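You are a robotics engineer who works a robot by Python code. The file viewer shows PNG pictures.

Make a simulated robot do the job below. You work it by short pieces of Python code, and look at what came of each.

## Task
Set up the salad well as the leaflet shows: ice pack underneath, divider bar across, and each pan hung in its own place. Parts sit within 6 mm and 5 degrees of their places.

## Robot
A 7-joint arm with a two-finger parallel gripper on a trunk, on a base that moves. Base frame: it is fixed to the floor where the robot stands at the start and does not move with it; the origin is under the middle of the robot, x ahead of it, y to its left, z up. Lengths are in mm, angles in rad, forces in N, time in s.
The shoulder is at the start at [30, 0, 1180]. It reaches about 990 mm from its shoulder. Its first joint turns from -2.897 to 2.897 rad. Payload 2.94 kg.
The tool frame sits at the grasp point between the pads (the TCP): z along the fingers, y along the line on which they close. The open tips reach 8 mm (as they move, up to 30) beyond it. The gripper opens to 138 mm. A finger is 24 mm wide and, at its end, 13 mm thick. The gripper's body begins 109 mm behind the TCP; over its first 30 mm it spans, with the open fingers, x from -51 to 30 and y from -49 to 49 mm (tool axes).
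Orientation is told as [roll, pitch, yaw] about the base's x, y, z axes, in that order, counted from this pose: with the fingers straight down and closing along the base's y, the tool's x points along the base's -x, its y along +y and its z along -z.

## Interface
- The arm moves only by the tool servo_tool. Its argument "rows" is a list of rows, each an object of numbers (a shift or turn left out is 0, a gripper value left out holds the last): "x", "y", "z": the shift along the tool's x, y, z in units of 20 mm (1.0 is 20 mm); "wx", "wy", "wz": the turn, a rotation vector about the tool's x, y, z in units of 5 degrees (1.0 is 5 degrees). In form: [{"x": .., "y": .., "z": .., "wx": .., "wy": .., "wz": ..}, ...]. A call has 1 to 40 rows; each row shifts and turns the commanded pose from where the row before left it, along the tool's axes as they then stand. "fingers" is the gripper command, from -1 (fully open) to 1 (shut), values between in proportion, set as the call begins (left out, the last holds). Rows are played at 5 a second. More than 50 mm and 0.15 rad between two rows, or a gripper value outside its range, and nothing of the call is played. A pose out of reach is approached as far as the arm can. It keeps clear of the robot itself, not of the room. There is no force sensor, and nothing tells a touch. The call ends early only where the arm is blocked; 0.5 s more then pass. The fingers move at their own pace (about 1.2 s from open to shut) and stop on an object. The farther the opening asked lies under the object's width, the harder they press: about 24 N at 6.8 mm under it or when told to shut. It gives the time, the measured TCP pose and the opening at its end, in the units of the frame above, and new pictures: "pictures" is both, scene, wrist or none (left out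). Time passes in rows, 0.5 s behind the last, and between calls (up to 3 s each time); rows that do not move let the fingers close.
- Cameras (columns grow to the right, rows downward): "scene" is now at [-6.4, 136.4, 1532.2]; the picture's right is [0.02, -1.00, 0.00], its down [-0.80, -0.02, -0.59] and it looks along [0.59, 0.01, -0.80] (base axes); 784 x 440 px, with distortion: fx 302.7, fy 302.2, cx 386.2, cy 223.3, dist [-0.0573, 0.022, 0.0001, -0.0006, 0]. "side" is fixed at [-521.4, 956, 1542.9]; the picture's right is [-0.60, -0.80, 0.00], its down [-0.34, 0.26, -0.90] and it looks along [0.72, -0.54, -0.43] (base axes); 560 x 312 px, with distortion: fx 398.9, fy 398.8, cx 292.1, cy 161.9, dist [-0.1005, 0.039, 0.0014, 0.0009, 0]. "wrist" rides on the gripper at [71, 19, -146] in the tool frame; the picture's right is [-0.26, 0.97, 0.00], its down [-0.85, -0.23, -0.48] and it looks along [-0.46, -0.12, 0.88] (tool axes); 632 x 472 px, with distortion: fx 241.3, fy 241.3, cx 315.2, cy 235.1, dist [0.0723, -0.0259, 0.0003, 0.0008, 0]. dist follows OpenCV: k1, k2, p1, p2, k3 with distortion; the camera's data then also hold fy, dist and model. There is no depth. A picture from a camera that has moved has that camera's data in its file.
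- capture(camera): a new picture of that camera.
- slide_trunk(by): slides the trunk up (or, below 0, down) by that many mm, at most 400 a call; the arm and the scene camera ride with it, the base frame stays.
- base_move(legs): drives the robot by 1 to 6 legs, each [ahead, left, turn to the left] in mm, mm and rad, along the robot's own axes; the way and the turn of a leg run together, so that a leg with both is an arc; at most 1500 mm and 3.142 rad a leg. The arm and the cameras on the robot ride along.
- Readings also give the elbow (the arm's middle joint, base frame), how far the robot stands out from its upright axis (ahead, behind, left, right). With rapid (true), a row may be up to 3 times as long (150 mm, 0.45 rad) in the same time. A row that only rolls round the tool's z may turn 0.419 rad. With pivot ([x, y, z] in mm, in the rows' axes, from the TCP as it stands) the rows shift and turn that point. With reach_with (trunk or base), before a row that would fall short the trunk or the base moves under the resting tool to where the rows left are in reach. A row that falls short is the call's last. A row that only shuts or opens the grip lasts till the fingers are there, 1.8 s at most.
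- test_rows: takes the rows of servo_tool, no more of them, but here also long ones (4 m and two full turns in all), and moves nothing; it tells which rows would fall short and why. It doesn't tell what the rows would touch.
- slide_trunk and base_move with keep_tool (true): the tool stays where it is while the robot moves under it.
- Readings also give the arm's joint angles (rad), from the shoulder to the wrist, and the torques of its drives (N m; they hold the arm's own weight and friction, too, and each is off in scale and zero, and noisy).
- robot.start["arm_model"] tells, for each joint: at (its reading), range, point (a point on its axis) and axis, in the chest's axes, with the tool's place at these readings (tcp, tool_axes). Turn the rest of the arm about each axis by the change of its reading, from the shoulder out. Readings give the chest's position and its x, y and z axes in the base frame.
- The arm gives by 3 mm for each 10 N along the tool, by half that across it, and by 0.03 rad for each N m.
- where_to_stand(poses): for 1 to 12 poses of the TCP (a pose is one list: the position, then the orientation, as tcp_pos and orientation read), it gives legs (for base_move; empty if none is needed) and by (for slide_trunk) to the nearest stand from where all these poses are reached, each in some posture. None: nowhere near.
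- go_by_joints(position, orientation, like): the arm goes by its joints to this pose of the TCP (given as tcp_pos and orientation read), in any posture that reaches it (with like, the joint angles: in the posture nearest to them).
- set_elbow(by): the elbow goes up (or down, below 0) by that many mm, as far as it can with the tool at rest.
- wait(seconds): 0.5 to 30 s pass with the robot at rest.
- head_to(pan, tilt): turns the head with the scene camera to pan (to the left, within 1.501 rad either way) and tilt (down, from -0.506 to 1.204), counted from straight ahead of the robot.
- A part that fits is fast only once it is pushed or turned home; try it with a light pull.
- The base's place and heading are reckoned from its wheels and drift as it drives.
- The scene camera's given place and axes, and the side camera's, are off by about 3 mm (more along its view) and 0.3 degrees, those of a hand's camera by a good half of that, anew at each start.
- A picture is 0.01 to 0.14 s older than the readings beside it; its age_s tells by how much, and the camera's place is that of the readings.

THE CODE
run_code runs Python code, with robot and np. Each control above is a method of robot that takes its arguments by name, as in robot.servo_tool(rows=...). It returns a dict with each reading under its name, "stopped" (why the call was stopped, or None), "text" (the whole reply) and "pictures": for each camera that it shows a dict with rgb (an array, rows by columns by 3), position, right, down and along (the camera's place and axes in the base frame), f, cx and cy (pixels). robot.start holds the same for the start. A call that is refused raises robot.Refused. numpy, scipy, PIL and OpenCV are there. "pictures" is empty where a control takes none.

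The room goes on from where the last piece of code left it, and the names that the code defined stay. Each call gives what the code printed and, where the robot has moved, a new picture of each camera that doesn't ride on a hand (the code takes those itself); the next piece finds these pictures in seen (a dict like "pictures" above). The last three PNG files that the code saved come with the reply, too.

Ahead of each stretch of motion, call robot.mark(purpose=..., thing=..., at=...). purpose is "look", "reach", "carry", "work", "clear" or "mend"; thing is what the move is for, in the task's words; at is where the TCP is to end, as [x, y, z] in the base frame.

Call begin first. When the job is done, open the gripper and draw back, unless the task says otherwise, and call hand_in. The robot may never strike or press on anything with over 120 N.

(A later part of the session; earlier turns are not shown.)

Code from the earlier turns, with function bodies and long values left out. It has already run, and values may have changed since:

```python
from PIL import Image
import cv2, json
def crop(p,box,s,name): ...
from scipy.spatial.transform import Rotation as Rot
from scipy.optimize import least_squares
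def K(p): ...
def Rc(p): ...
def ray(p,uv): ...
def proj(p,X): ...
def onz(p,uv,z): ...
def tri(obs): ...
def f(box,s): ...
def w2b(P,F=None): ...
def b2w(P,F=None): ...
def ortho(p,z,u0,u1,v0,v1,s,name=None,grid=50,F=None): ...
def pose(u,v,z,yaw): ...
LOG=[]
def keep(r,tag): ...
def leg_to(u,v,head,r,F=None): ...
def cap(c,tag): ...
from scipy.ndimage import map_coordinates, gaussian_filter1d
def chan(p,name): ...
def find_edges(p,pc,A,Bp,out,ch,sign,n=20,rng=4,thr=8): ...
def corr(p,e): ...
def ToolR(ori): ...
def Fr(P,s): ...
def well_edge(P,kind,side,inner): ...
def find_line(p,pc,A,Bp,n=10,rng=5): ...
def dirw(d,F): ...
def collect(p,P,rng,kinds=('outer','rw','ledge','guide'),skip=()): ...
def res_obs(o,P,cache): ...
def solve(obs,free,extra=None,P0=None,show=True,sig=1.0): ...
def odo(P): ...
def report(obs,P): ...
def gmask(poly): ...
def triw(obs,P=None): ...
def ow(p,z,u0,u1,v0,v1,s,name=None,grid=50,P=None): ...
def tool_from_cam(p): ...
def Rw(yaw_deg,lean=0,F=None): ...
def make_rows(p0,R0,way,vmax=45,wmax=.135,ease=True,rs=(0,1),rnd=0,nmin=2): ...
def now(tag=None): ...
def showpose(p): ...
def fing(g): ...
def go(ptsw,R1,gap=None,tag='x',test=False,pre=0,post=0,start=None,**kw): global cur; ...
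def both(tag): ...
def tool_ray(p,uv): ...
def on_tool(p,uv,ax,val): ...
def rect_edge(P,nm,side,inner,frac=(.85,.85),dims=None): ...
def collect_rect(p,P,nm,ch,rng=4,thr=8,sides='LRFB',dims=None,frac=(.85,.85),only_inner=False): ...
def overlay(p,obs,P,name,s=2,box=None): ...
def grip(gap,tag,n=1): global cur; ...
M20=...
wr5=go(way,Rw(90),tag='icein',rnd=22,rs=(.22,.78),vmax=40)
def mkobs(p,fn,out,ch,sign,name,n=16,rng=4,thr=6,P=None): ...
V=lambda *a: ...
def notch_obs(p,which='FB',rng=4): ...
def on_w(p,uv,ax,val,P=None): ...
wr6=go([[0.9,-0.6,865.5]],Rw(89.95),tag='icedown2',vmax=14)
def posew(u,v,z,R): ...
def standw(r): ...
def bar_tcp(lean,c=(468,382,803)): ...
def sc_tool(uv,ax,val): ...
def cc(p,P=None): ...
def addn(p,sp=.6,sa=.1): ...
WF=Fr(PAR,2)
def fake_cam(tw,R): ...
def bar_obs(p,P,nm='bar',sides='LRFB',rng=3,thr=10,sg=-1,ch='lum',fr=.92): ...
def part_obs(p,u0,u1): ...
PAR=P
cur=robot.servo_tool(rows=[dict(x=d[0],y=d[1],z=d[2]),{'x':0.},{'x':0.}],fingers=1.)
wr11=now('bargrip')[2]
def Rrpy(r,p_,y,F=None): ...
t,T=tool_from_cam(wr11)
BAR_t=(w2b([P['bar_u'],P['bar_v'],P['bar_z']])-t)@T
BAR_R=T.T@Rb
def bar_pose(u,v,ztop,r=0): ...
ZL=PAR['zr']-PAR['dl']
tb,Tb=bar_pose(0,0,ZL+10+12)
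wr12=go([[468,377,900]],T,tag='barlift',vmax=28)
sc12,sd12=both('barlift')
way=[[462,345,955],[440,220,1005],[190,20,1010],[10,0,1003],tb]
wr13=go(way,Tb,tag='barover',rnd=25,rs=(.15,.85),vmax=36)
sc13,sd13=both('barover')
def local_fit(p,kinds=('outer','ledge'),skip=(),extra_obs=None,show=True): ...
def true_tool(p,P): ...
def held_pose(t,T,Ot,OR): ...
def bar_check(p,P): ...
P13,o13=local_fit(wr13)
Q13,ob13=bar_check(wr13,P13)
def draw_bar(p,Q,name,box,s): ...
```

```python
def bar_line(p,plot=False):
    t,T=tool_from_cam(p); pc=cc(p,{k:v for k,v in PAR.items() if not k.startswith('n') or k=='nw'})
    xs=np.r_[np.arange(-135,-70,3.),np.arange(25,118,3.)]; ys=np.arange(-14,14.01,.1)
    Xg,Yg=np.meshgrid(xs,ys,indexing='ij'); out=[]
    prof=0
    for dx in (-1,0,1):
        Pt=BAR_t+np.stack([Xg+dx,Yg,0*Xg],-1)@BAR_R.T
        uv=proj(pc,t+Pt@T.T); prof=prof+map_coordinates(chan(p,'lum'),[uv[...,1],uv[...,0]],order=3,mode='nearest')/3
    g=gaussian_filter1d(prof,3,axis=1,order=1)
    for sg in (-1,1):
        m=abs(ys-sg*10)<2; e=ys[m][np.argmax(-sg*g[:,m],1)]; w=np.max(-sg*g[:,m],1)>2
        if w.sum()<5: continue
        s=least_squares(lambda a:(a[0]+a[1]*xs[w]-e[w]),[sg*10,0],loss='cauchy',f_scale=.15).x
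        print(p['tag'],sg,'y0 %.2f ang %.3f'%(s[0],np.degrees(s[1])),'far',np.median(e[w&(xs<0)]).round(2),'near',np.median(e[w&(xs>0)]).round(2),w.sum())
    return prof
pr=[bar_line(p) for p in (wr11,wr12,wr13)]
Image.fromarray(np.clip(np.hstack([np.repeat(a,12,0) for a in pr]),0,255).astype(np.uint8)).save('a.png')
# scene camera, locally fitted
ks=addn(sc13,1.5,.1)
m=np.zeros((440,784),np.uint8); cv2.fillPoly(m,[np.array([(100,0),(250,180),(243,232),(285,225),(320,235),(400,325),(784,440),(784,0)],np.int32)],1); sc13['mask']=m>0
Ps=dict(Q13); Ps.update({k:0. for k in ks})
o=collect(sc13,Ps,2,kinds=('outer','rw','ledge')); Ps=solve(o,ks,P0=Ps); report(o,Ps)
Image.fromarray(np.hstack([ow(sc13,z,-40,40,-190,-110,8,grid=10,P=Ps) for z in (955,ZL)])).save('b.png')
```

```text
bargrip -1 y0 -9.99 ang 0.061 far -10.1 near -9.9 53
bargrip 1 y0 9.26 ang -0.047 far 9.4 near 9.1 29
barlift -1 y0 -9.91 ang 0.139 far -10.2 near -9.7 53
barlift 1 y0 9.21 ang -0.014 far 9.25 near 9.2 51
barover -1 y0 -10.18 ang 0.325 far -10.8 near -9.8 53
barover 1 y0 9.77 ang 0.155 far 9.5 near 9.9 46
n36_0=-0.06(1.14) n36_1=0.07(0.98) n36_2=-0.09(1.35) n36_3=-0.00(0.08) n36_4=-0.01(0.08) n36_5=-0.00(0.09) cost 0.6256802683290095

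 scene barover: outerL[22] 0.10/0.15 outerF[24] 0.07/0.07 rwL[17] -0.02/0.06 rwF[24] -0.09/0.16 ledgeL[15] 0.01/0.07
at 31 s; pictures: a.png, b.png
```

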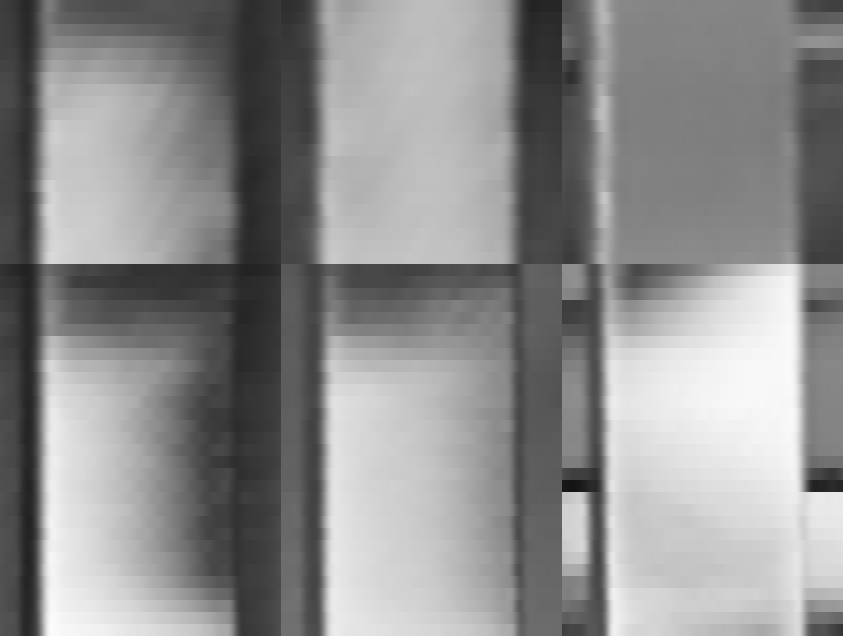

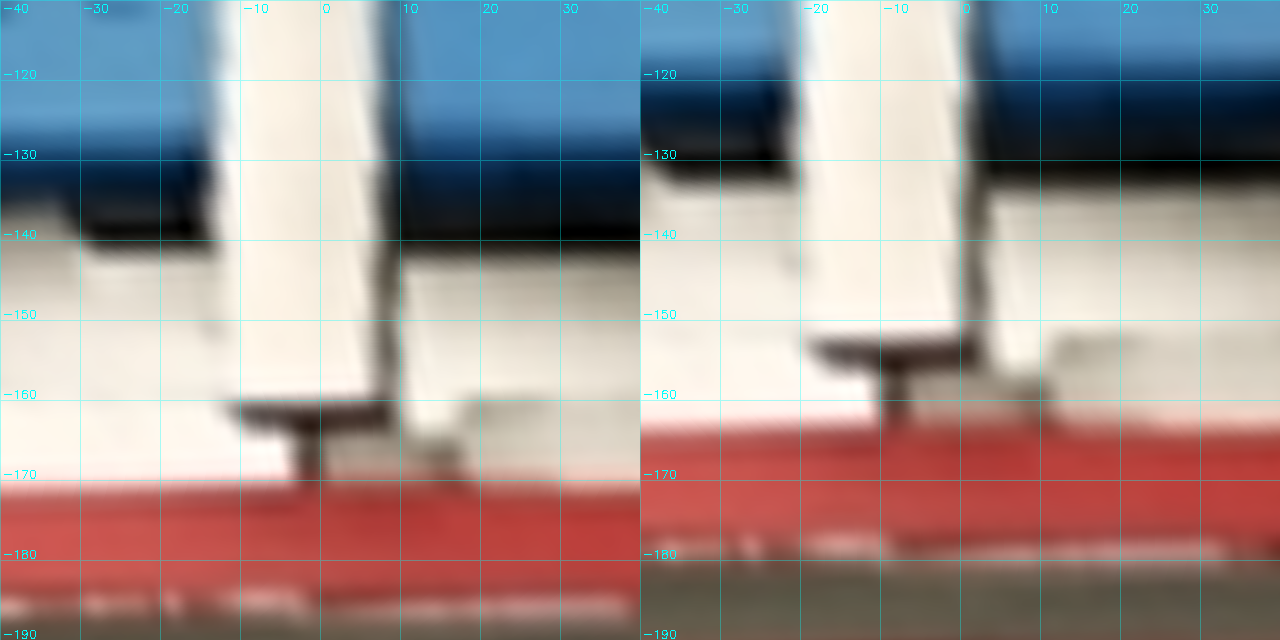

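```python
def rel(dw,dyaw=0,pivot=None,droll=0,dpitch=0,n=None,tag='rel',gap=None,fr=None,post=0,lat_first=True):
    """small move in well axes about a tool-frame pivot; sideways part is done in the first rows"""
    global cur
    p0,R0,_=now(); pv=np.zeros(3) if pivot is None else pivot
    dw=np.array(dw,float); n=n or max(2,int(np.ceil(abs(dw[2])/6)))
    rv=np.radians(dirw(V(dpitch,droll,dyaw),WF))
    rows=[];pp,RR=p0,R0
    for i in range(1,n+1):
        a=min(1,i/max(1,n//2)) if lat_first else i/n; b=fr[i-1] if fr else i/n
        Rn=Rot.from_rotvec(rv*a).as_matrix()@R0
        pn=p0+R0@pv+dirw(dw*V(a,a,b),WF)-Rn@pv
        d=RR.T@(pn-pp)/20; wv=np.degrees(Rot.from_matrix(RR.T@Rn).as_rotvec())/5
        rows.append(dict(zip(('x','y','z','wx','wy','wz'),[round(float(x),5) for x in np.r_[d,wv]]))); pp,RR=pn,Rn
    rows+=[{'x':0.}]*post
    args=dict(rows=rows)
    if gap is not None: args['fingers']=fing(gap)
    cur=robot.servo_tool(**args)
    print('rows',len(rows),'stopped',cur['stopped'],'t',cur['time_s'],'gap',cur['finger_gap'],'tau',cur['joint torques'],'aim',b2w(pp).round(2))
    p=now(tag)[2]; p['id']=len(LOG)-1; showpose(p); return p
BAR_t=BAR_t+BAR_R@V(0,-.25,0); BAR_R=BAR_R@Rot.from_euler('z',np.radians(.1)).as_matrix()
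robot.mark(purpose='carry',thing='divider bar',at=w2b(bar_pose(0,0,ZL)[0]).round(1).tolist())
wr14=rel([2.4,-1.9,-6.5],.24,BAR_t,n=2,tag='barnear'); wr14['mask']=M20
P14,o14=local_fit(wr14)
Q14,ob14=bar_check(wr14,P14); bar_line(wr14)
sc14,sd14=both('barnear')
Image.fromarray(np.hstack([ow(sc14,z,-40,40,-190,-110,8,grid=10,P=Ps) for z in (Q14['barh_z'],ZL)])).save('b.png')
overlay(wr14,o14+ob14,Q14,'a.png')
```

```text
rows 2 stopped None t 31.9 gap 20.5 tau [0.03, -15.53, -2.44, -5.99, -0.2, 0.12, -0.11] aim [ -2.93   1.98 970.43]
tcp(w) [ -1.68  -0.41 971.21] rpy(w) [-6.52 -0.06  0.33] | read [ -1.6   0.3 969.7]
n38_0=1.42(0.94) n38_1=-0.27(0.55) n38_2=0.21(0.12) n38_3=0.02(0.10) n38_4=-0.02(0.12) n38_5=0.20(0.13) cost 1.6191773837746004

 wrist barnear: outerL[11] 0.06/0.08 outerR[14] -0.05/0.14 ledgeL[18] -0.06/0.10 ledgeR[23] -0.04/0.09 ledgeF[4] 0.08/0.09 ledgeB[5] 0.19/0.23 
by grip: centre [  1.29  -0.95 947.96] ends [   1.88 -164.25  947.58] [  0.7  162.35 948.34] roll -0.12
barh_u=1.40(0.19) barh_r=-89.72(0.14) cost 1.4874059978397922

 wrist barnear: barhF[14] -0.19/0.27 barhB[19] -0.23/0.18 
barnear -1 y0 -9.93 ang 0.230 far -10.3 near -9.7 53
barnear 1 y0 10.01 ang 0.050 far 9.9 near 10.0 48
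at 32 s; pictures: scene, side, b.png, a.png
```

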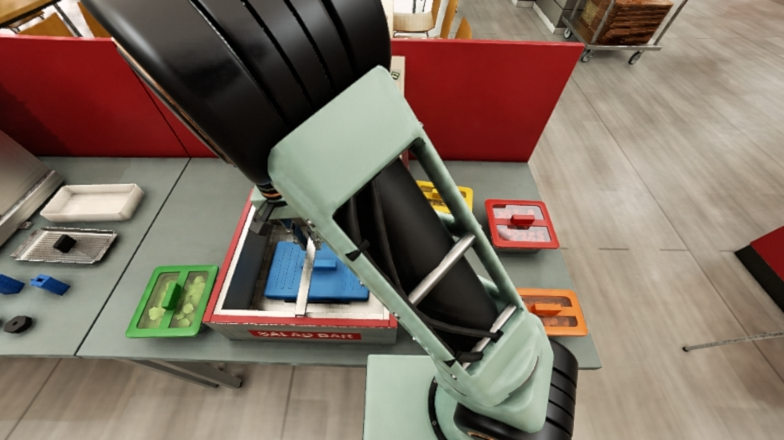

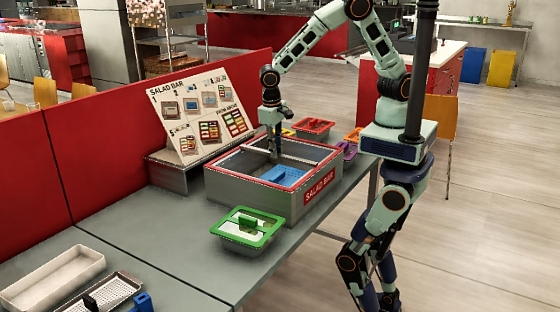

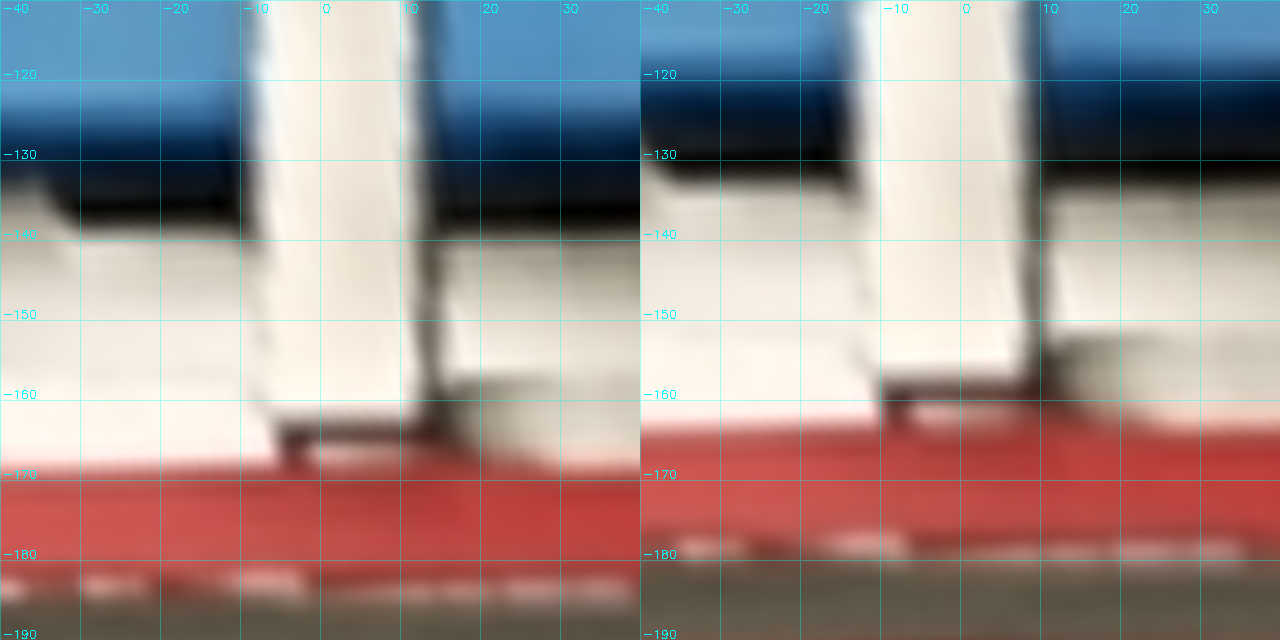

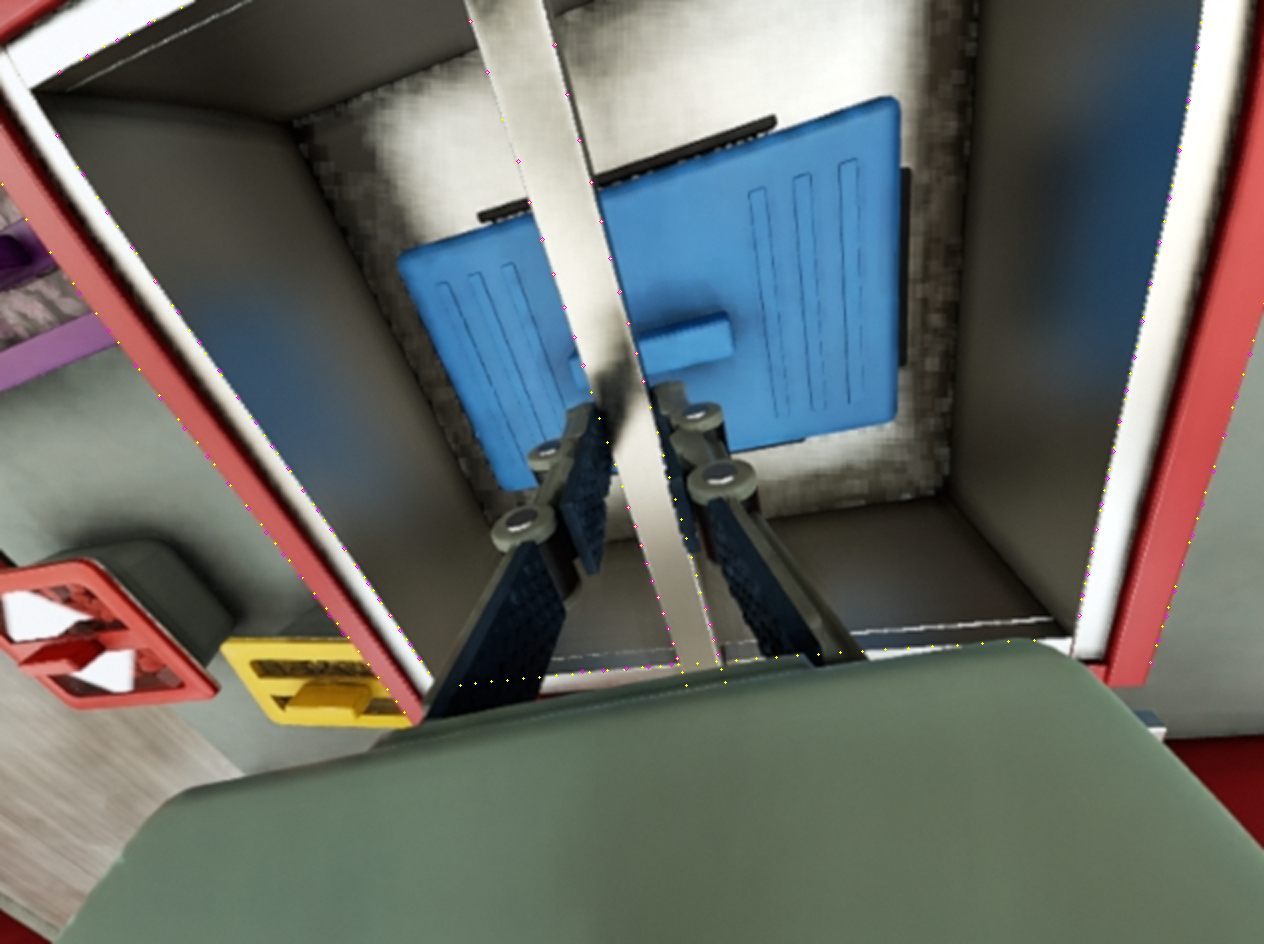

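```python
def snap(tag,mask=None):
    p=now(tag)[2]; p['id']=len(LOG)-1
    if mask is not None: p['mask']=mask
    showpose(p); return p
wr15=snap('barnear2',M20); print(wr15['age_s'])
P15,o15=local_fit(wr15)
Q15,ob15=bar_check(wr15,P15)
print(np.abs(wr15['rgb'].astype(float)-wr14['rgb']).mean())
```

```text
tcp(w) [ -1.68  -0.41 971.21] rpy(w) [-6.52 -0.06  0.33] | read [ -1.6   0.3 969.7]
0.08
n41_0=1.45(0.94) n41_1=-0.26(0.54) n41_2=0.20(0.12) n41_3=0.02(0.10) n41_4=-0.02(0.12) n41_5=0.21(0.12) cost 1.5920583546229268

 wrist barnear2: outerL[11] 0.05/0.05 outerR[15] -0.09/0.20 ledgeL[18] -0.05/0.09 ledgeR[23] -0.03/0.10 ledgeF[4] 0.08/0.08 ledgeB[5] 0.19/0.21 
by grip: centre [  1.27  -0.94 947.97] ends [   1.84 -164.24  947.59] [  0.71 162.36 948.34] roll -0.12
barh_u=1.39(0.19) barh_r=-89.73(0.14) cost 1.4892789877779147

 wrist barnear2: barhF[14] -0.19/0.29 barhB[19] -0.24/0.18 
7.164136808982335
at 32 s; pictures: none, as the robot has not moved
```

```python
wr16=rel([-1.3,.6,-4],-.25,BAR_t,n=2,tag='barnear3'); wr16['mask']=M20
P16,o16=local_fit(wr16)
Q16,ob16=bar_check(wr16,P16)
sc16,sd16=both('barnear3')
Image.fromarray(np.hstack([ow(sc16,z,-40,40,-190,-110,8,grid=10,P=Ps) for z in (Q16['barh_z'],ZL)])).save('b.png')
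```

```text
rows 2 stopped None t 32.6 gap 20.5 tau [0.2, -16.44, -2.48, -5.95, -0.14, 0.15, -0.12] aim [ -2.97   0.21 967.21]
tcp(w) [ -2.49   0.08 967.06] rpy(w) [-6.51 -0.02 -0.21] | read [ -3.6   1.4 967.6]
n42_0=1.59(0.91) n42_1=-0.12(0.54) n42_2=-0.79(0.11) n42_3=-0.02(0.10) n42_4=0.00(0.12) n42_5=0.18(0.12) cost 1.3969895530310992

 wrist barnear3: outerL[11] 0.04/0.03 outerR[15] -0.07/0.20 ledgeL[18] -0.09/0.17 ledgeR[23] -0.05/0.07 ledgeF[5] 0.07/0.17 ledgeB[4] 0.15/0.03 
by grip: centre [  0.07  -0.66 944.76] ends [  -0.8  -163.96  944.4 ] [  0.93 162.63 945.13] roll -0.13
barh_u=0.21(0.18) barh_r=-90.24(0.13) cost 1.3951351734531245

 wrist barnear3: barhF[14] -0.25/0.30 barhB[18] -0.21/0.17
at 33 s; pictures: scene, side, b.png
```

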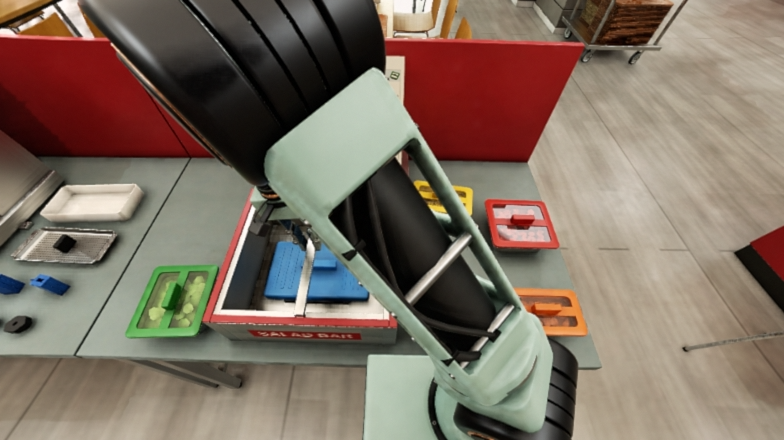

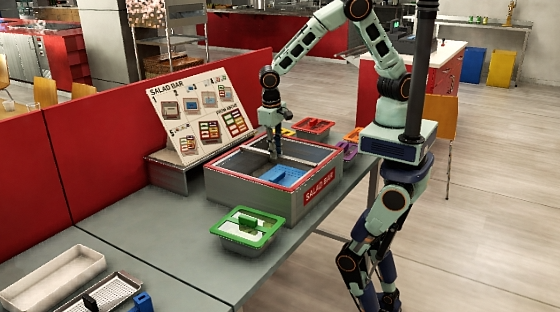

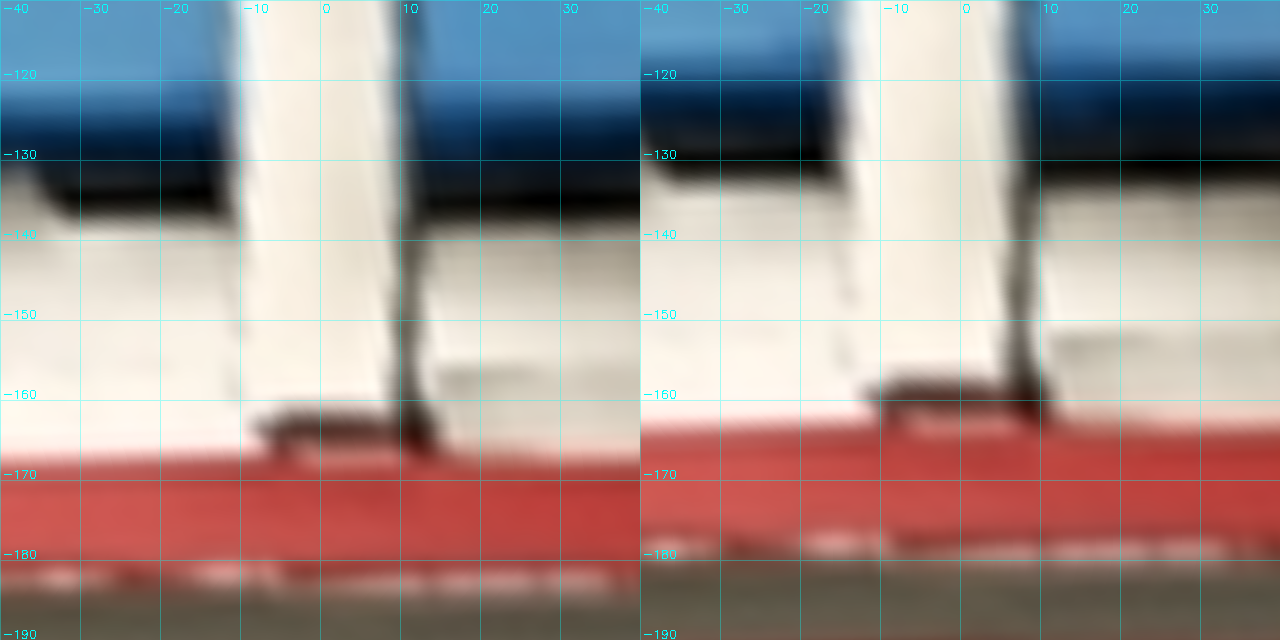

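```python
wr17=rel([-.1,.2,-5],.08,BAR_t,n=3,tag='barin'); wr17['mask']=M20
P17,o17=local_fit(wr17)
Q17,ob17=bar_check(wr17,P17); bar_line(wr17)
sc17,sd17=both('barin')
Image.fromarray(np.hstack([ow(sc17,z,-40,40,-190,-110,8,grid=10,P=Ps) for z in (Q17['barh_z'],ZL)])).save('b.png')
draw_bar(sd17,Q17,'c.png',(230,132,330,178),14); overlay(wr17,o17+ob17,Q17,'a.png')
```

```text
rows 3 stopped None t 33.3 gap 20.3 tau [-0.43, -12.15, -1.9, -4.71, -0.13, -0.27, 0.02] aim [ -2.6    0.27 962.06]
tcp(w) [ -3.63   0.75 965.11] rpy(w) [-6.23 -0.04 -0.1 ] | read [ -4.3  -0.1 965.6]
n45_0=1.22(0.94) n45_1=-0.21(0.54) n45_2=-1.27(0.11) n45_3=0.08(0.11) n45_4=-0.02(0.13) n45_5=0.23(0.12) cost 1.349234029866249

 wrist barin: outerL[11] 0.05/0.06 outerR[15] 0.02/0.10 ledgeL[18] -0.05/0.18 ledgeR[23] 0.03/0.05 ledgeF[5] -0.06/0.08 
by grip: centre [ -0.93  -0.67 943.09] ends [  -1.69 -163.97  942.92] [ -0.17 162.62 943.26] roll -0.43
barh_u=-0.83(0.18) barh_r=-90.23(0.13) cost 1.2635955122510718

 wrist barin: barhF[14] -0.24/0.31 barhB[18] -0.20/0.16 
barin -1 y0 -9.95 ang 0.171 far -10.3 near -9.7 53
barin 1 y0 10.03 ang 0.024 far 10.0 near 10.0 48
at 33 s; pictures: scene, side, b.png, c.png, a.png
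```

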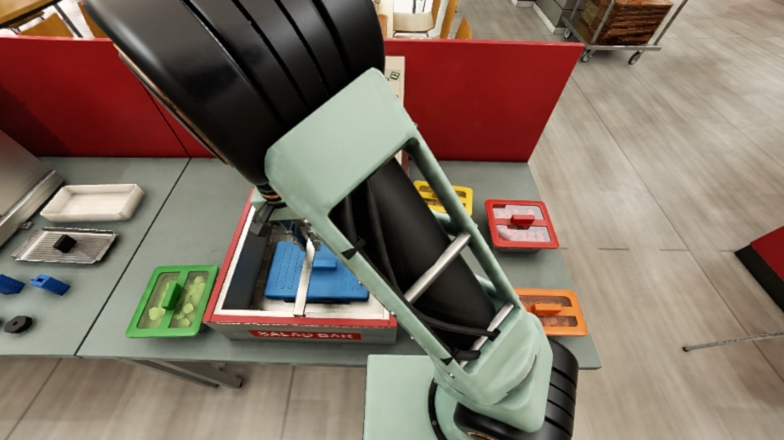

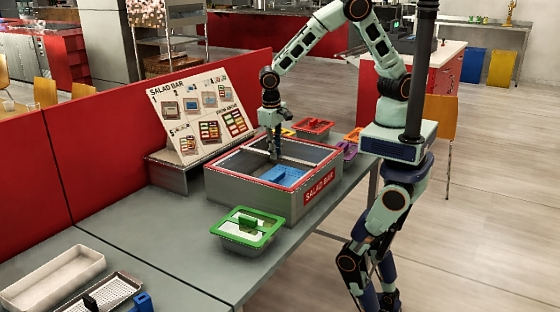

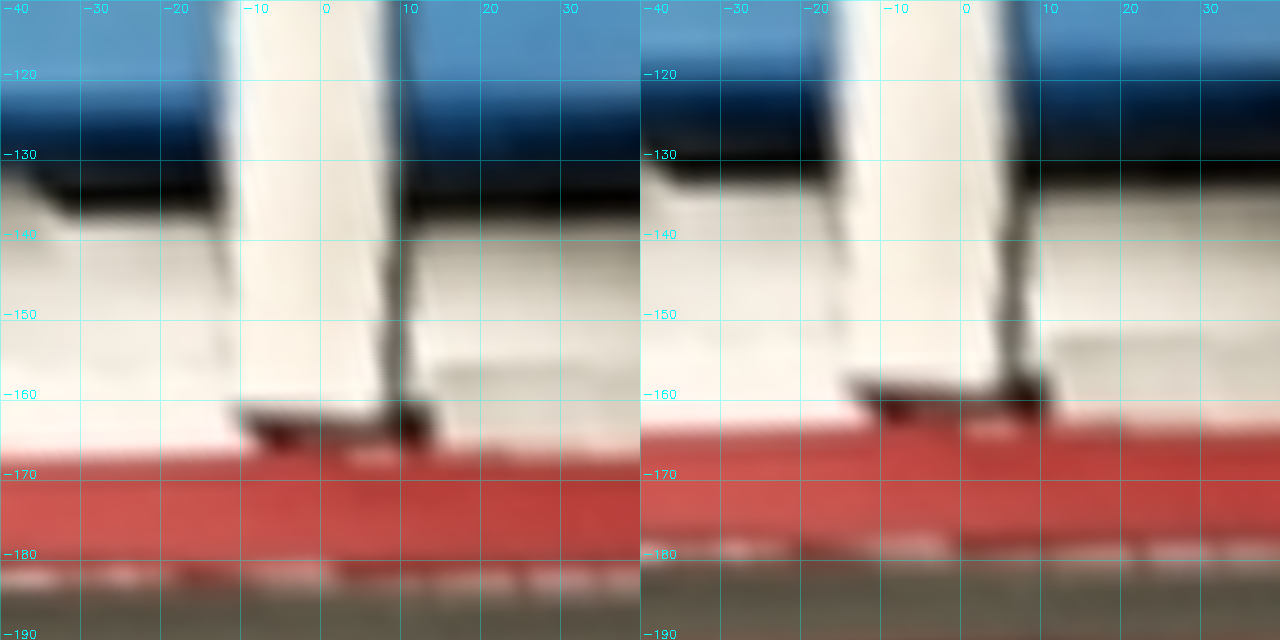

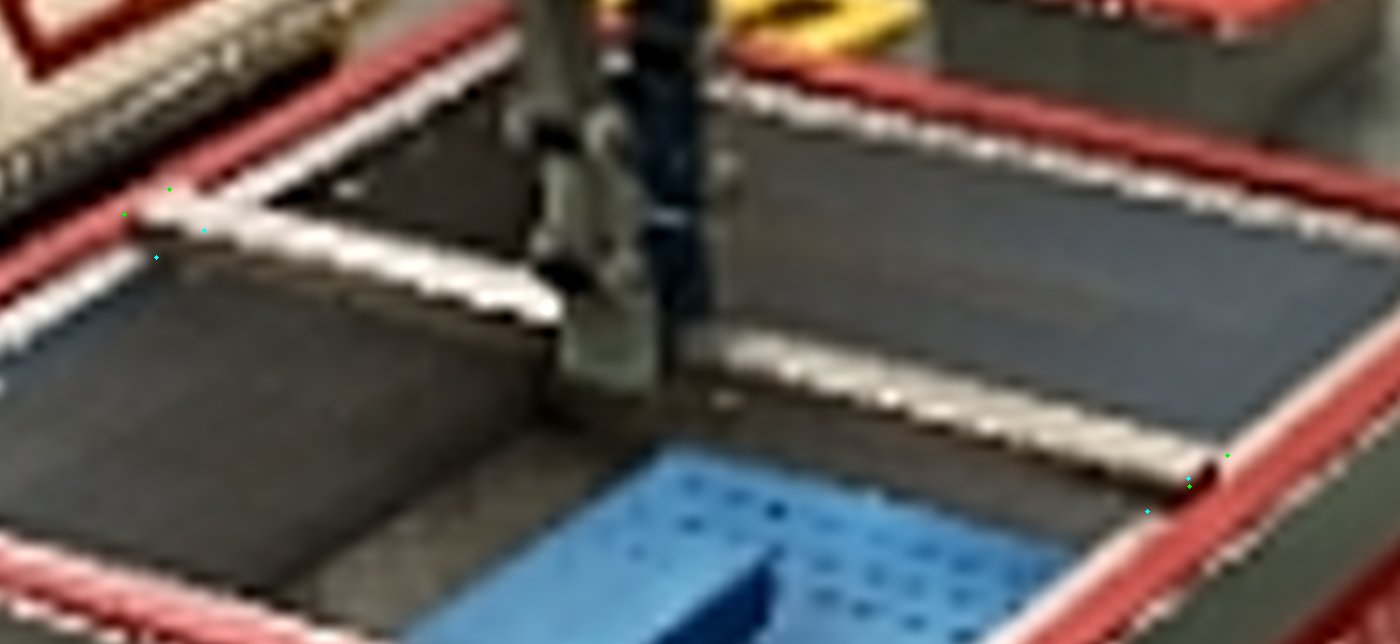

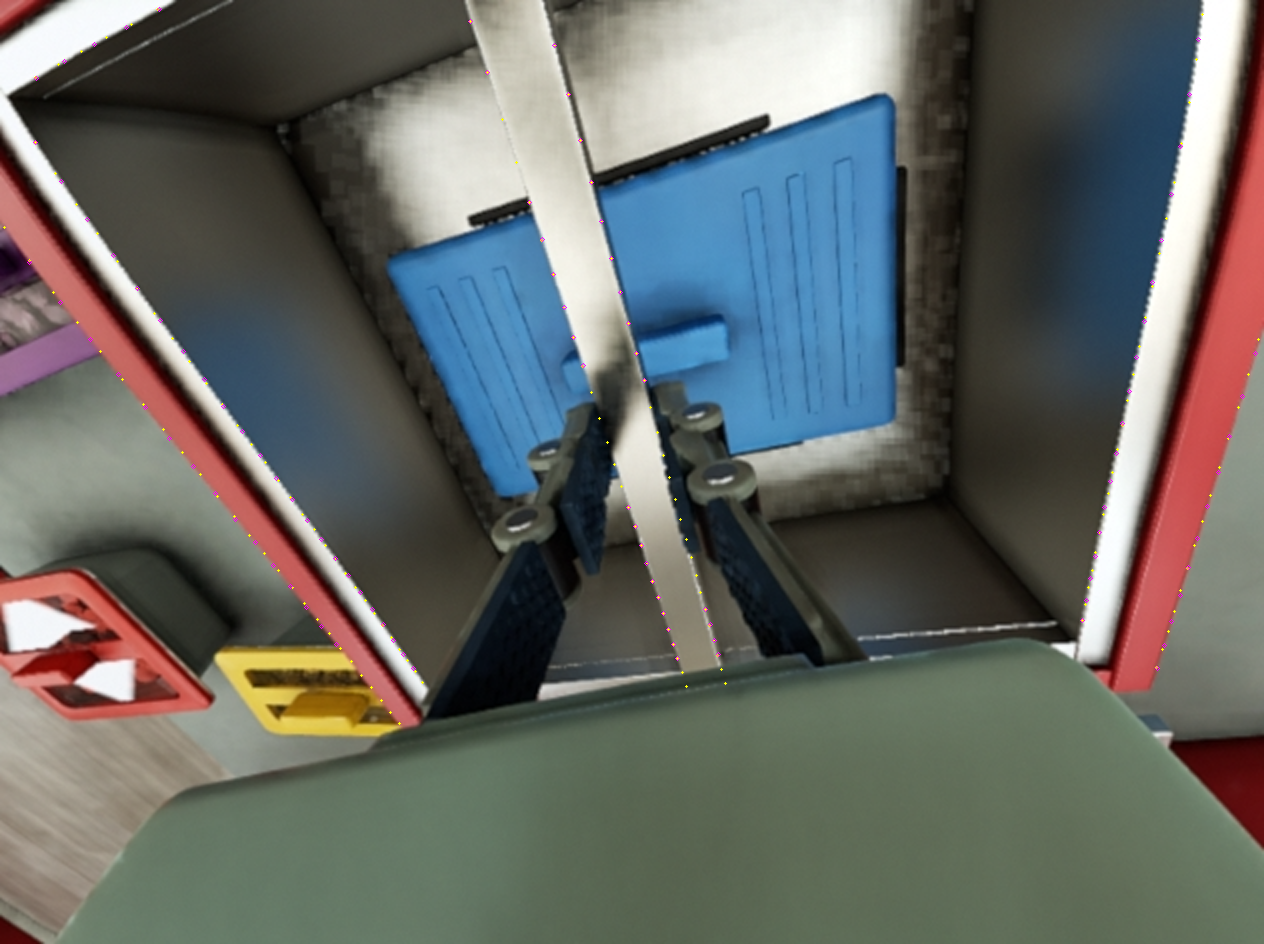

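```python
def plane_view(p,P,O,ex,ey,x0,x1,y0,y1,s,grid=5):
    xs=x0+(np.arange(int((x1-x0)*s))+.5)/s; ys=y1-(np.arange(int((y1-y0)*s))+.5)/s
    Xg,Yg=np.meshgrid(xs,ys); X=V(*O)+Xg[...,None]*V(*ex)+Yg[...,None]*V(*ey)
    uv=proj(cc(p,P),w2b(X,Fr(P,p['stand']))).astype(np.float32)
    im=cv2.remap(p['rgb'],uv[...,0],uv[...,1],cv2.INTER_CUBIC); ov=im.copy()
    for a in np.arange(np.ceil(x0/grid)*grid,x1,grid):
        cv2.line(ov,(int((a-x0)*s),0),(int((a-x0)*s),im.shape[0]),(0,255,255),1)
    for a in np.arange(np.ceil(y0/grid)*grid,y1,grid):
        cv2.line(ov,(0,int((y1-a)*s)),(im.shape[1],int((y1-a)*s)),(0,255,255),1)
    im=cv2.addWeighted(ov,.25,im,.75,0)
    for a in np.arange(np.ceil(x0/grid)*grid,x1,grid): cv2.putText(im,'%g'%a,(int((a-x0)*s)+2,12),0,.4,(0,255,255),1)
    for a in np.arange(np.ceil(y0/grid)*grid,y1,grid): cv2.putText(im,'%g'%a,(2,int((y1-a)*s)-2),0,.4,(0,255,255),1)
    return im
ims=[plane_view(p,P,(0,PAR['bv'],ZL),(1,0,0),(0,0,1),-25,25,-20,12,14) for p,P in ((wr13,P13),(wr15,P15),(wr16,P16),(wr17,P17))]
Image.fromarray(np.vstack([np.hstack(ims[:2]),np.hstack(ims[2:])])).save('a.png')
ims=[plane_view(wr5,PAR,(0,0,ZL),(1,0,0),(0,1,0),-20,20,145,180,18),plane_view(wr6,PAR,(0,0,ZL),(1,0,0),(0,1,0),-20,20,145,180,18)]
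Image.fromarray(np.hstack(ims)).save('b.png')
crop(wr17,(300,290,400,350),12,'c.png')
```

```text
at 33 s; pictures: a.png, b.png, c.png
```

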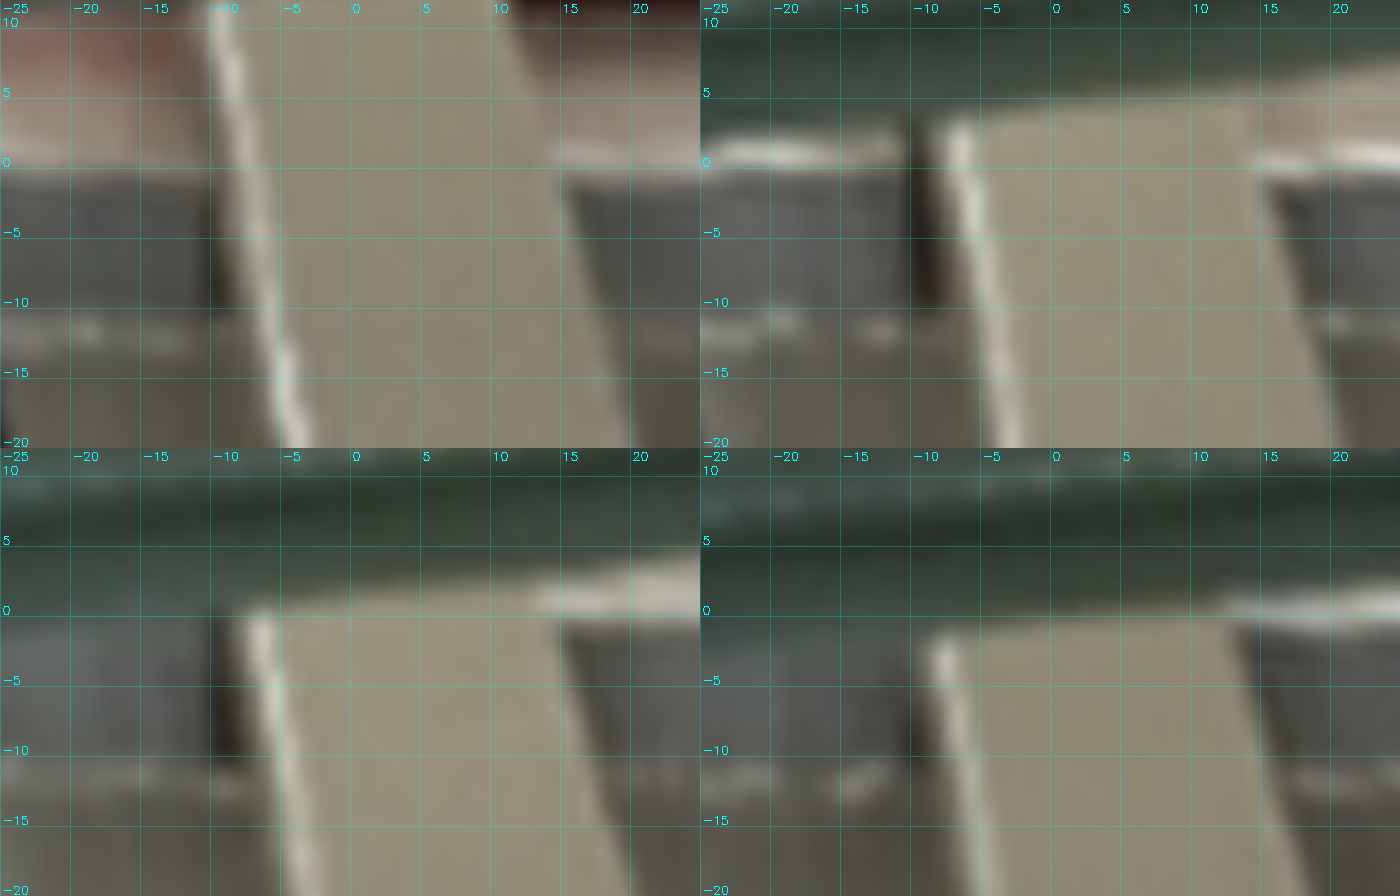

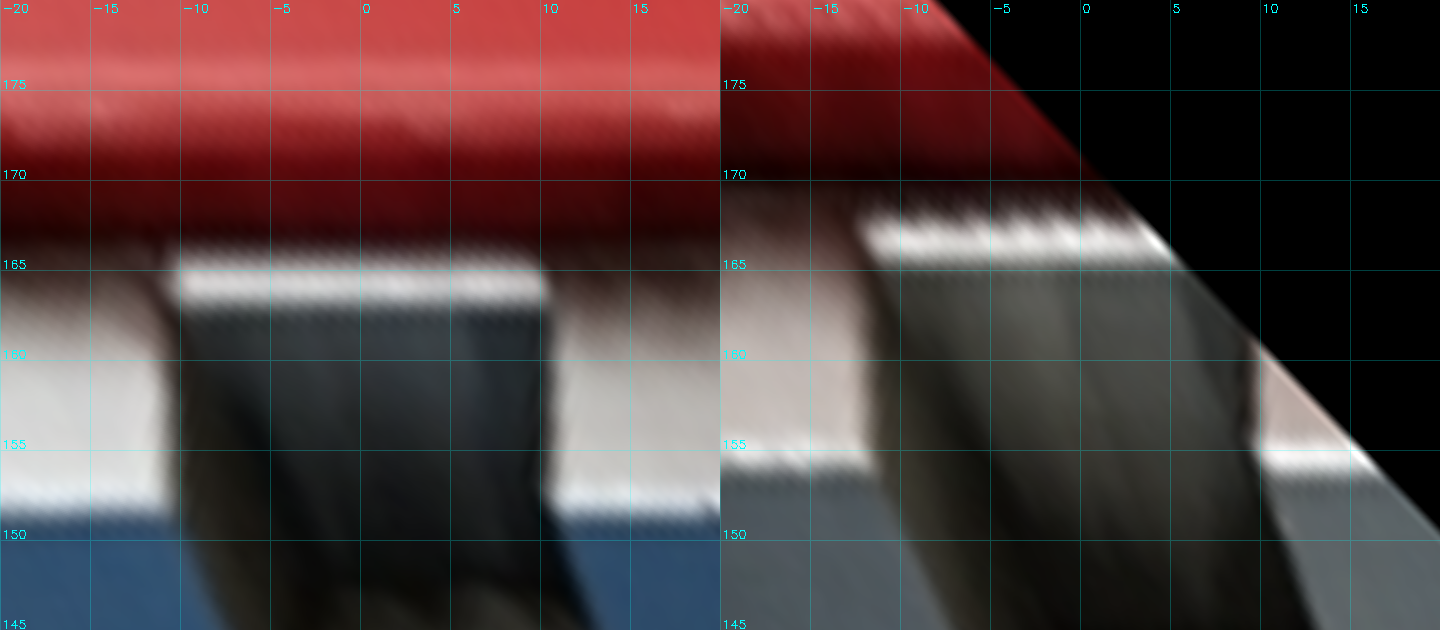

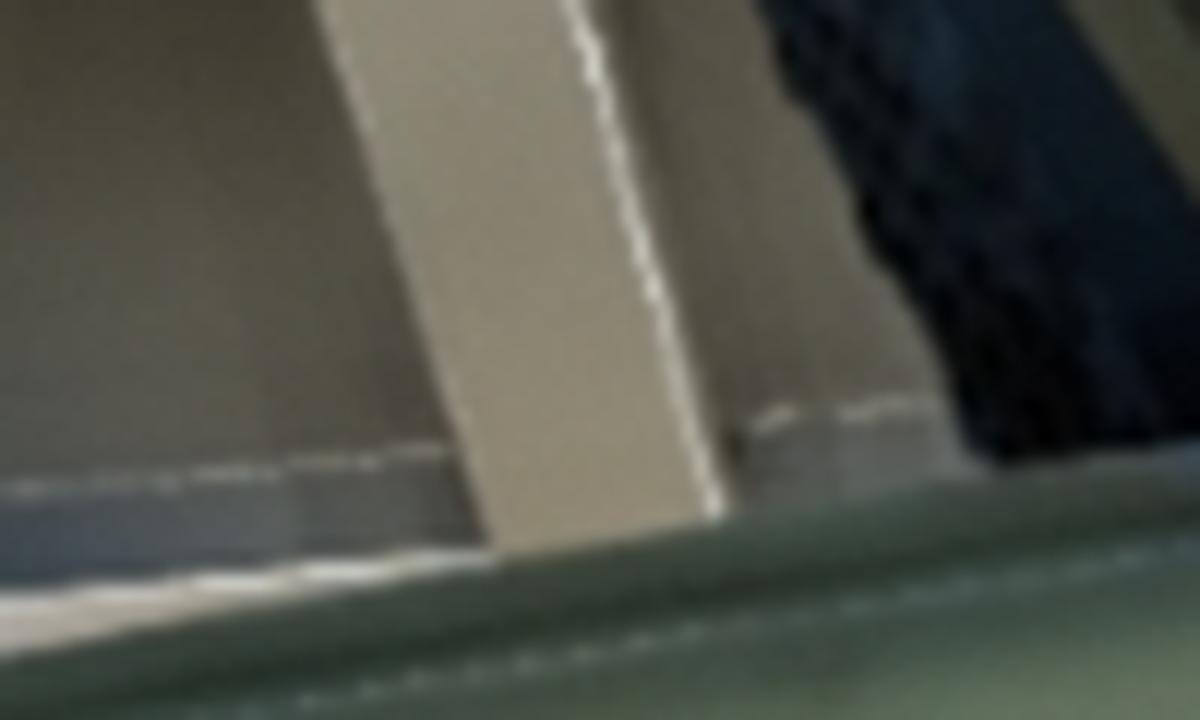

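```python
def steps(lst,pivot,tag,gap=None):
    """lst of cumulative (du,dv,dz,dyaw)"""
    global cur
    p0,R0,_=now(); rows=[];pp,RR=p0,R0
    for s in lst:
        Rn=Rot.from_euler('z',np.radians(s[3])).as_matrix()@R0
        pn=p0+R0@pivot+dirw(V(*s[:3]),WF)-Rn@pivot
        d=RR.T@(pn-pp)/20; wv=np.degrees(Rot.from_matrix(RR.T@Rn).as_rotvec())/5
        rows.append(dict(zip(('x','y','z','wx','wy','wz'),[round(float(x),5) for x in np.r_[d,wv]]))); pp,RR=pn,Rn
    args=dict(rows=rows)
    if gap is not None: args['fingers']=fing(gap)
    cur=robot.servo_tool(**args)
    print('rows',len(rows),'stopped',cur['stopped'],'t',cur['time_s'],'gap',cur['finger_gap'],'tau',cur['joint torques'])
    p=now(tag)[2]; p['id']=len(LOG)-1; showpose(p); return p
wr18=steps([(.4,0,.8,.1),(.8,0,.8,.2),(1.1,0,.8,.2),(1.4,0,.8,.2)],BAR_t,'barslide'); wr18['mask']=M20
P18,o18=local_fit(wr18)
Q18,ob18=bar_check(wr18,P18); bar_line(wr18)
sc18,sd18=both('barslide')
Image.fromarray(np.hstack([ow(sc18,z,-40,40,-190,-110,8,grid=10,P=Ps) for z in (Q18['barh_z'],ZL)])).save('b.png')
draw_bar(sd18,Q18,'c.png',(230,132,330,178),14)
Image.fromarray(plane_view(wr18,P18,(0,PAR['bv'],ZL),(1,0,0),(0,0,1),-25,25,-20,12,14)).save('a.png')
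```

```text
rows 4 stopped None t 34.5 gap 20.3 tau [0.41, -16.35, -2.86, -5.88, -0.23, 0.39, -0.04]
tcp(w) [ -2.88   0.65 963.68] rpy(w) [-6.41 -0.09 -0.09] | read [ -3.1   0.  962.3]
n48_0=0.12(0.95) n48_1=-0.47(0.54) n48_2=0.39(0.11) n48_3=0.07(0.11) n48_4=0.01(0.13) n48_5=0.10(0.13) cost 0.7299119980342772

 wrist barslide: outerL[9] 0.06/0.07 outerR[14] 0.02/0.13 ledgeL[18] -0.01/0.08 ledgeR[23] -0.00/0.08 ledgeF[4] 0.04/0.04 
by grip: centre [  1.2   -0.44 940.24] ends [   0.85 -163.74  939.95] [  1.56 162.86 940.54] roll -0.23
barh_u=1.25(0.18) barh_r=-90.04(0.13) cost 1.4244789431798712

 wrist barslide: barhF[14] -0.32/0.33 barhB[18] -0.23/0.19 
barslide -1 y0 -10.04 ang 0.212 far -10.45 near -9.8 53
barslide 1 y0 10.00 ang 0.105 far 9.8 near 10.1 47
at 34 s; pictures: scene, side, b.png, c.png, a.png
```

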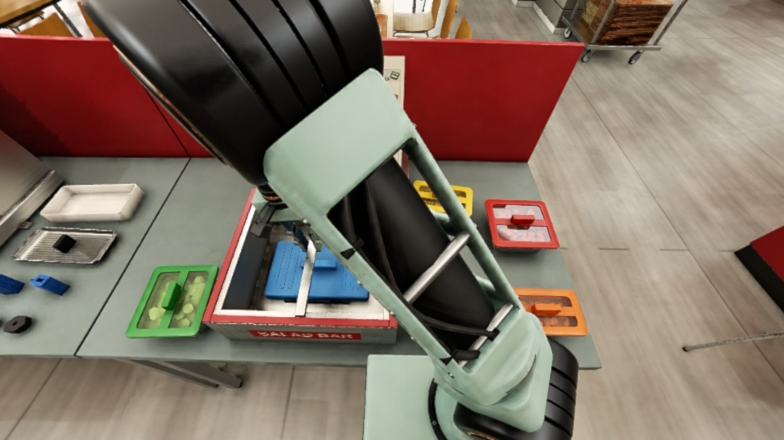

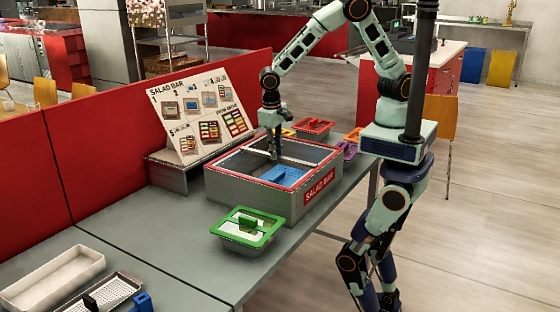

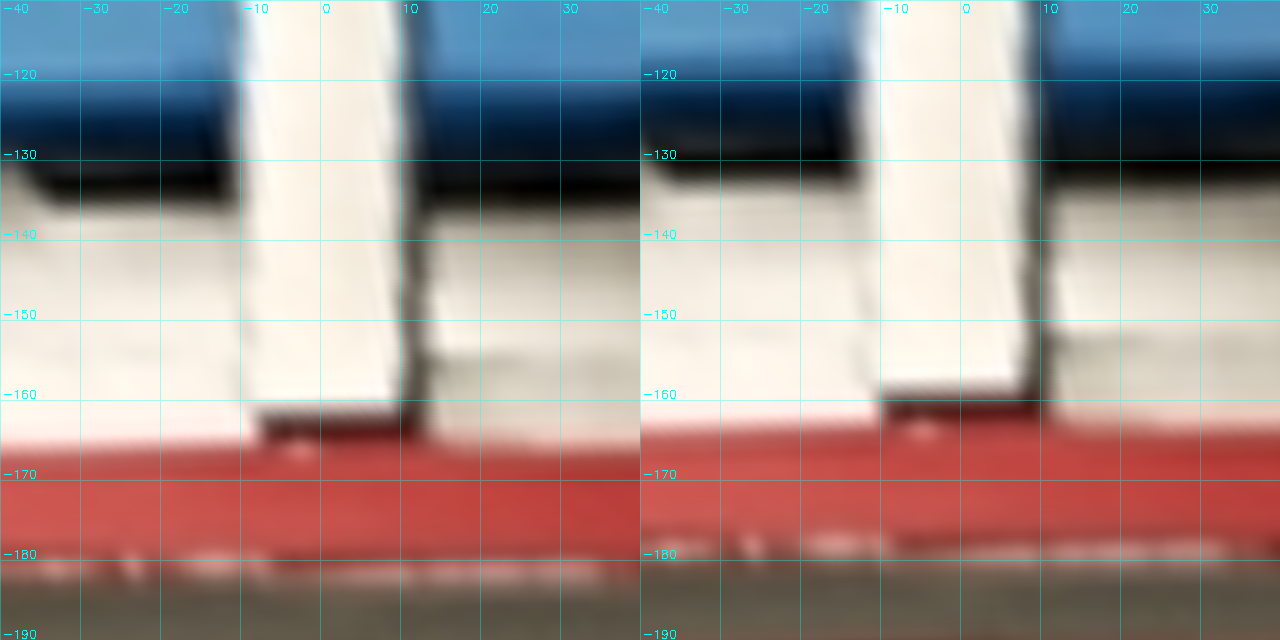

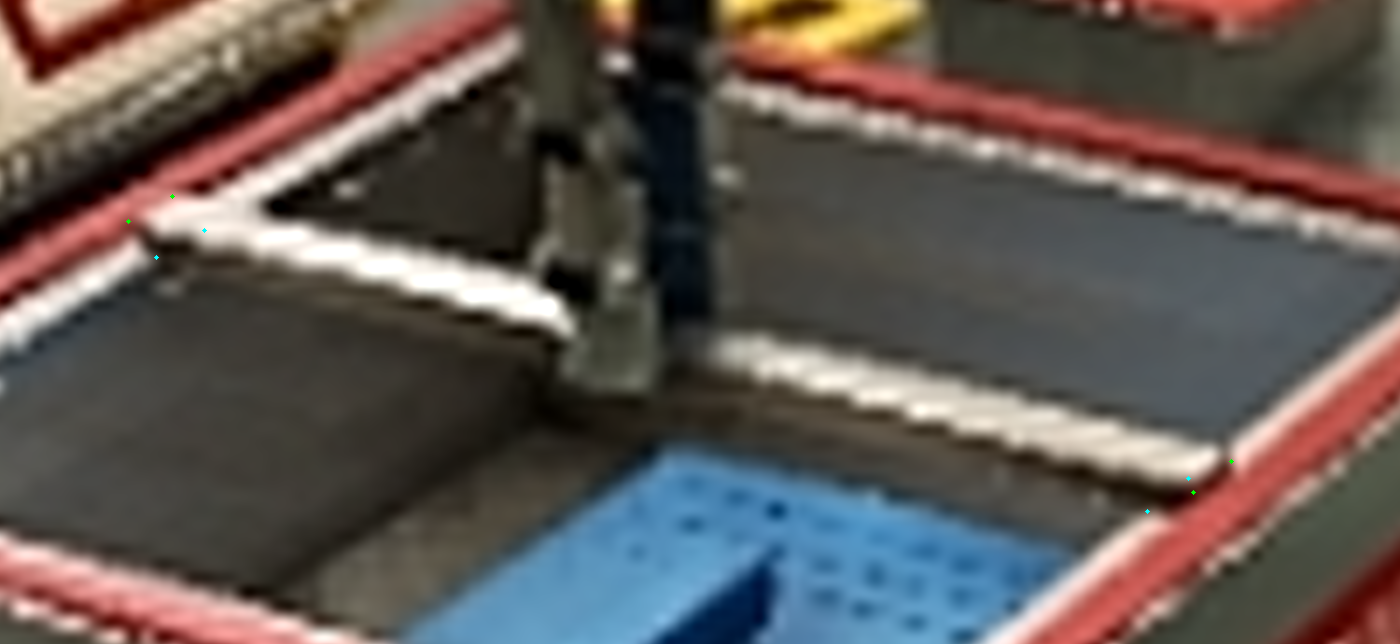

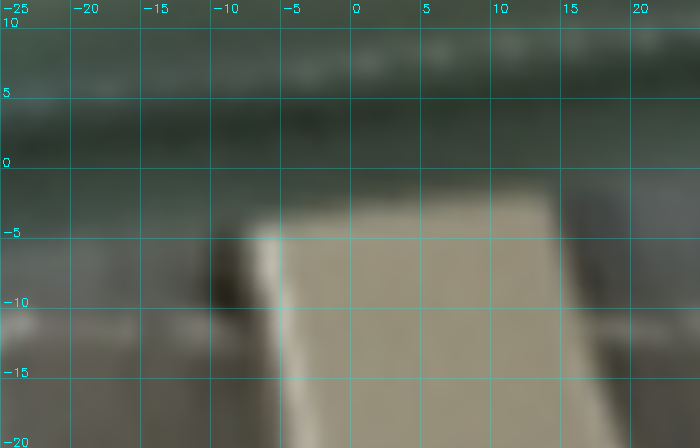

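```python
wr19=steps([(-.2,.1,-3,0),(-.3,.2,-6,0),(-.3,.2,-8.3,0)],BAR_t,'barseat'); wr19['mask']=M20
P19,o19=local_fit(wr19)
Q19,ob19=bar_check(wr19,P19); bar_line(wr19)
sc19,sd19=both('barseat')
Image.fromarray(np.hstack([ow(sc19,z,-40,40,-190,-110,8,grid=10,P=Ps) for z in (Q19['barh_z'],ZL)])).save('b.png')
draw_bar(sd19,Q19,'c.png',(230,132,330,178),14); print(ZL)
```

```text
rows 3 stopped None t 35.4 gap 20.3 tau [-0.19, -16.7, -2.78, -5.87, -0.16, 0.3, -0.14]
tcp(w) [ -2.48   1.65 953.68] rpy(w) [-6.53 -0.12  0.03] | read [ -2.2   1.1 954.4]
n51_0=0.61(1.24) n51_1=0.68(2.56) n51_2=-1.58(1.39) n51_3=0.14(0.11) n51_4=-0.00(0.13) n51_5=0.18(0.13) cost 1.318246774187016

 wrist barseat: outerL[8] 0.03/0.05 outerR[13] -0.05/0.11 ledgeL[18] -0.02/0.20 ledgeR[23] 0.06/0.06 
by grip: centre [  0.92   0.55 932.36] ends [   0.68 -162.74  932.17] [  1.15 163.85 932.56] roll -0.15
barh_u=0.97(0.18) barh_r=-89.99(0.13) cost 1.4656996862608551

 wrist barseat: barhF[14] -0.28/0.27 barhB[18] -0.22/0.17 
barseat -1 y0 -10.03 ang 0.201 far -10.4 near -9.8 53
barseat 1 y0 10.00 ang 0.103 far 9.8 near 10.1 46
932.8178373384321
at 35 s; pictures: scene, side, b.png, c.png
```

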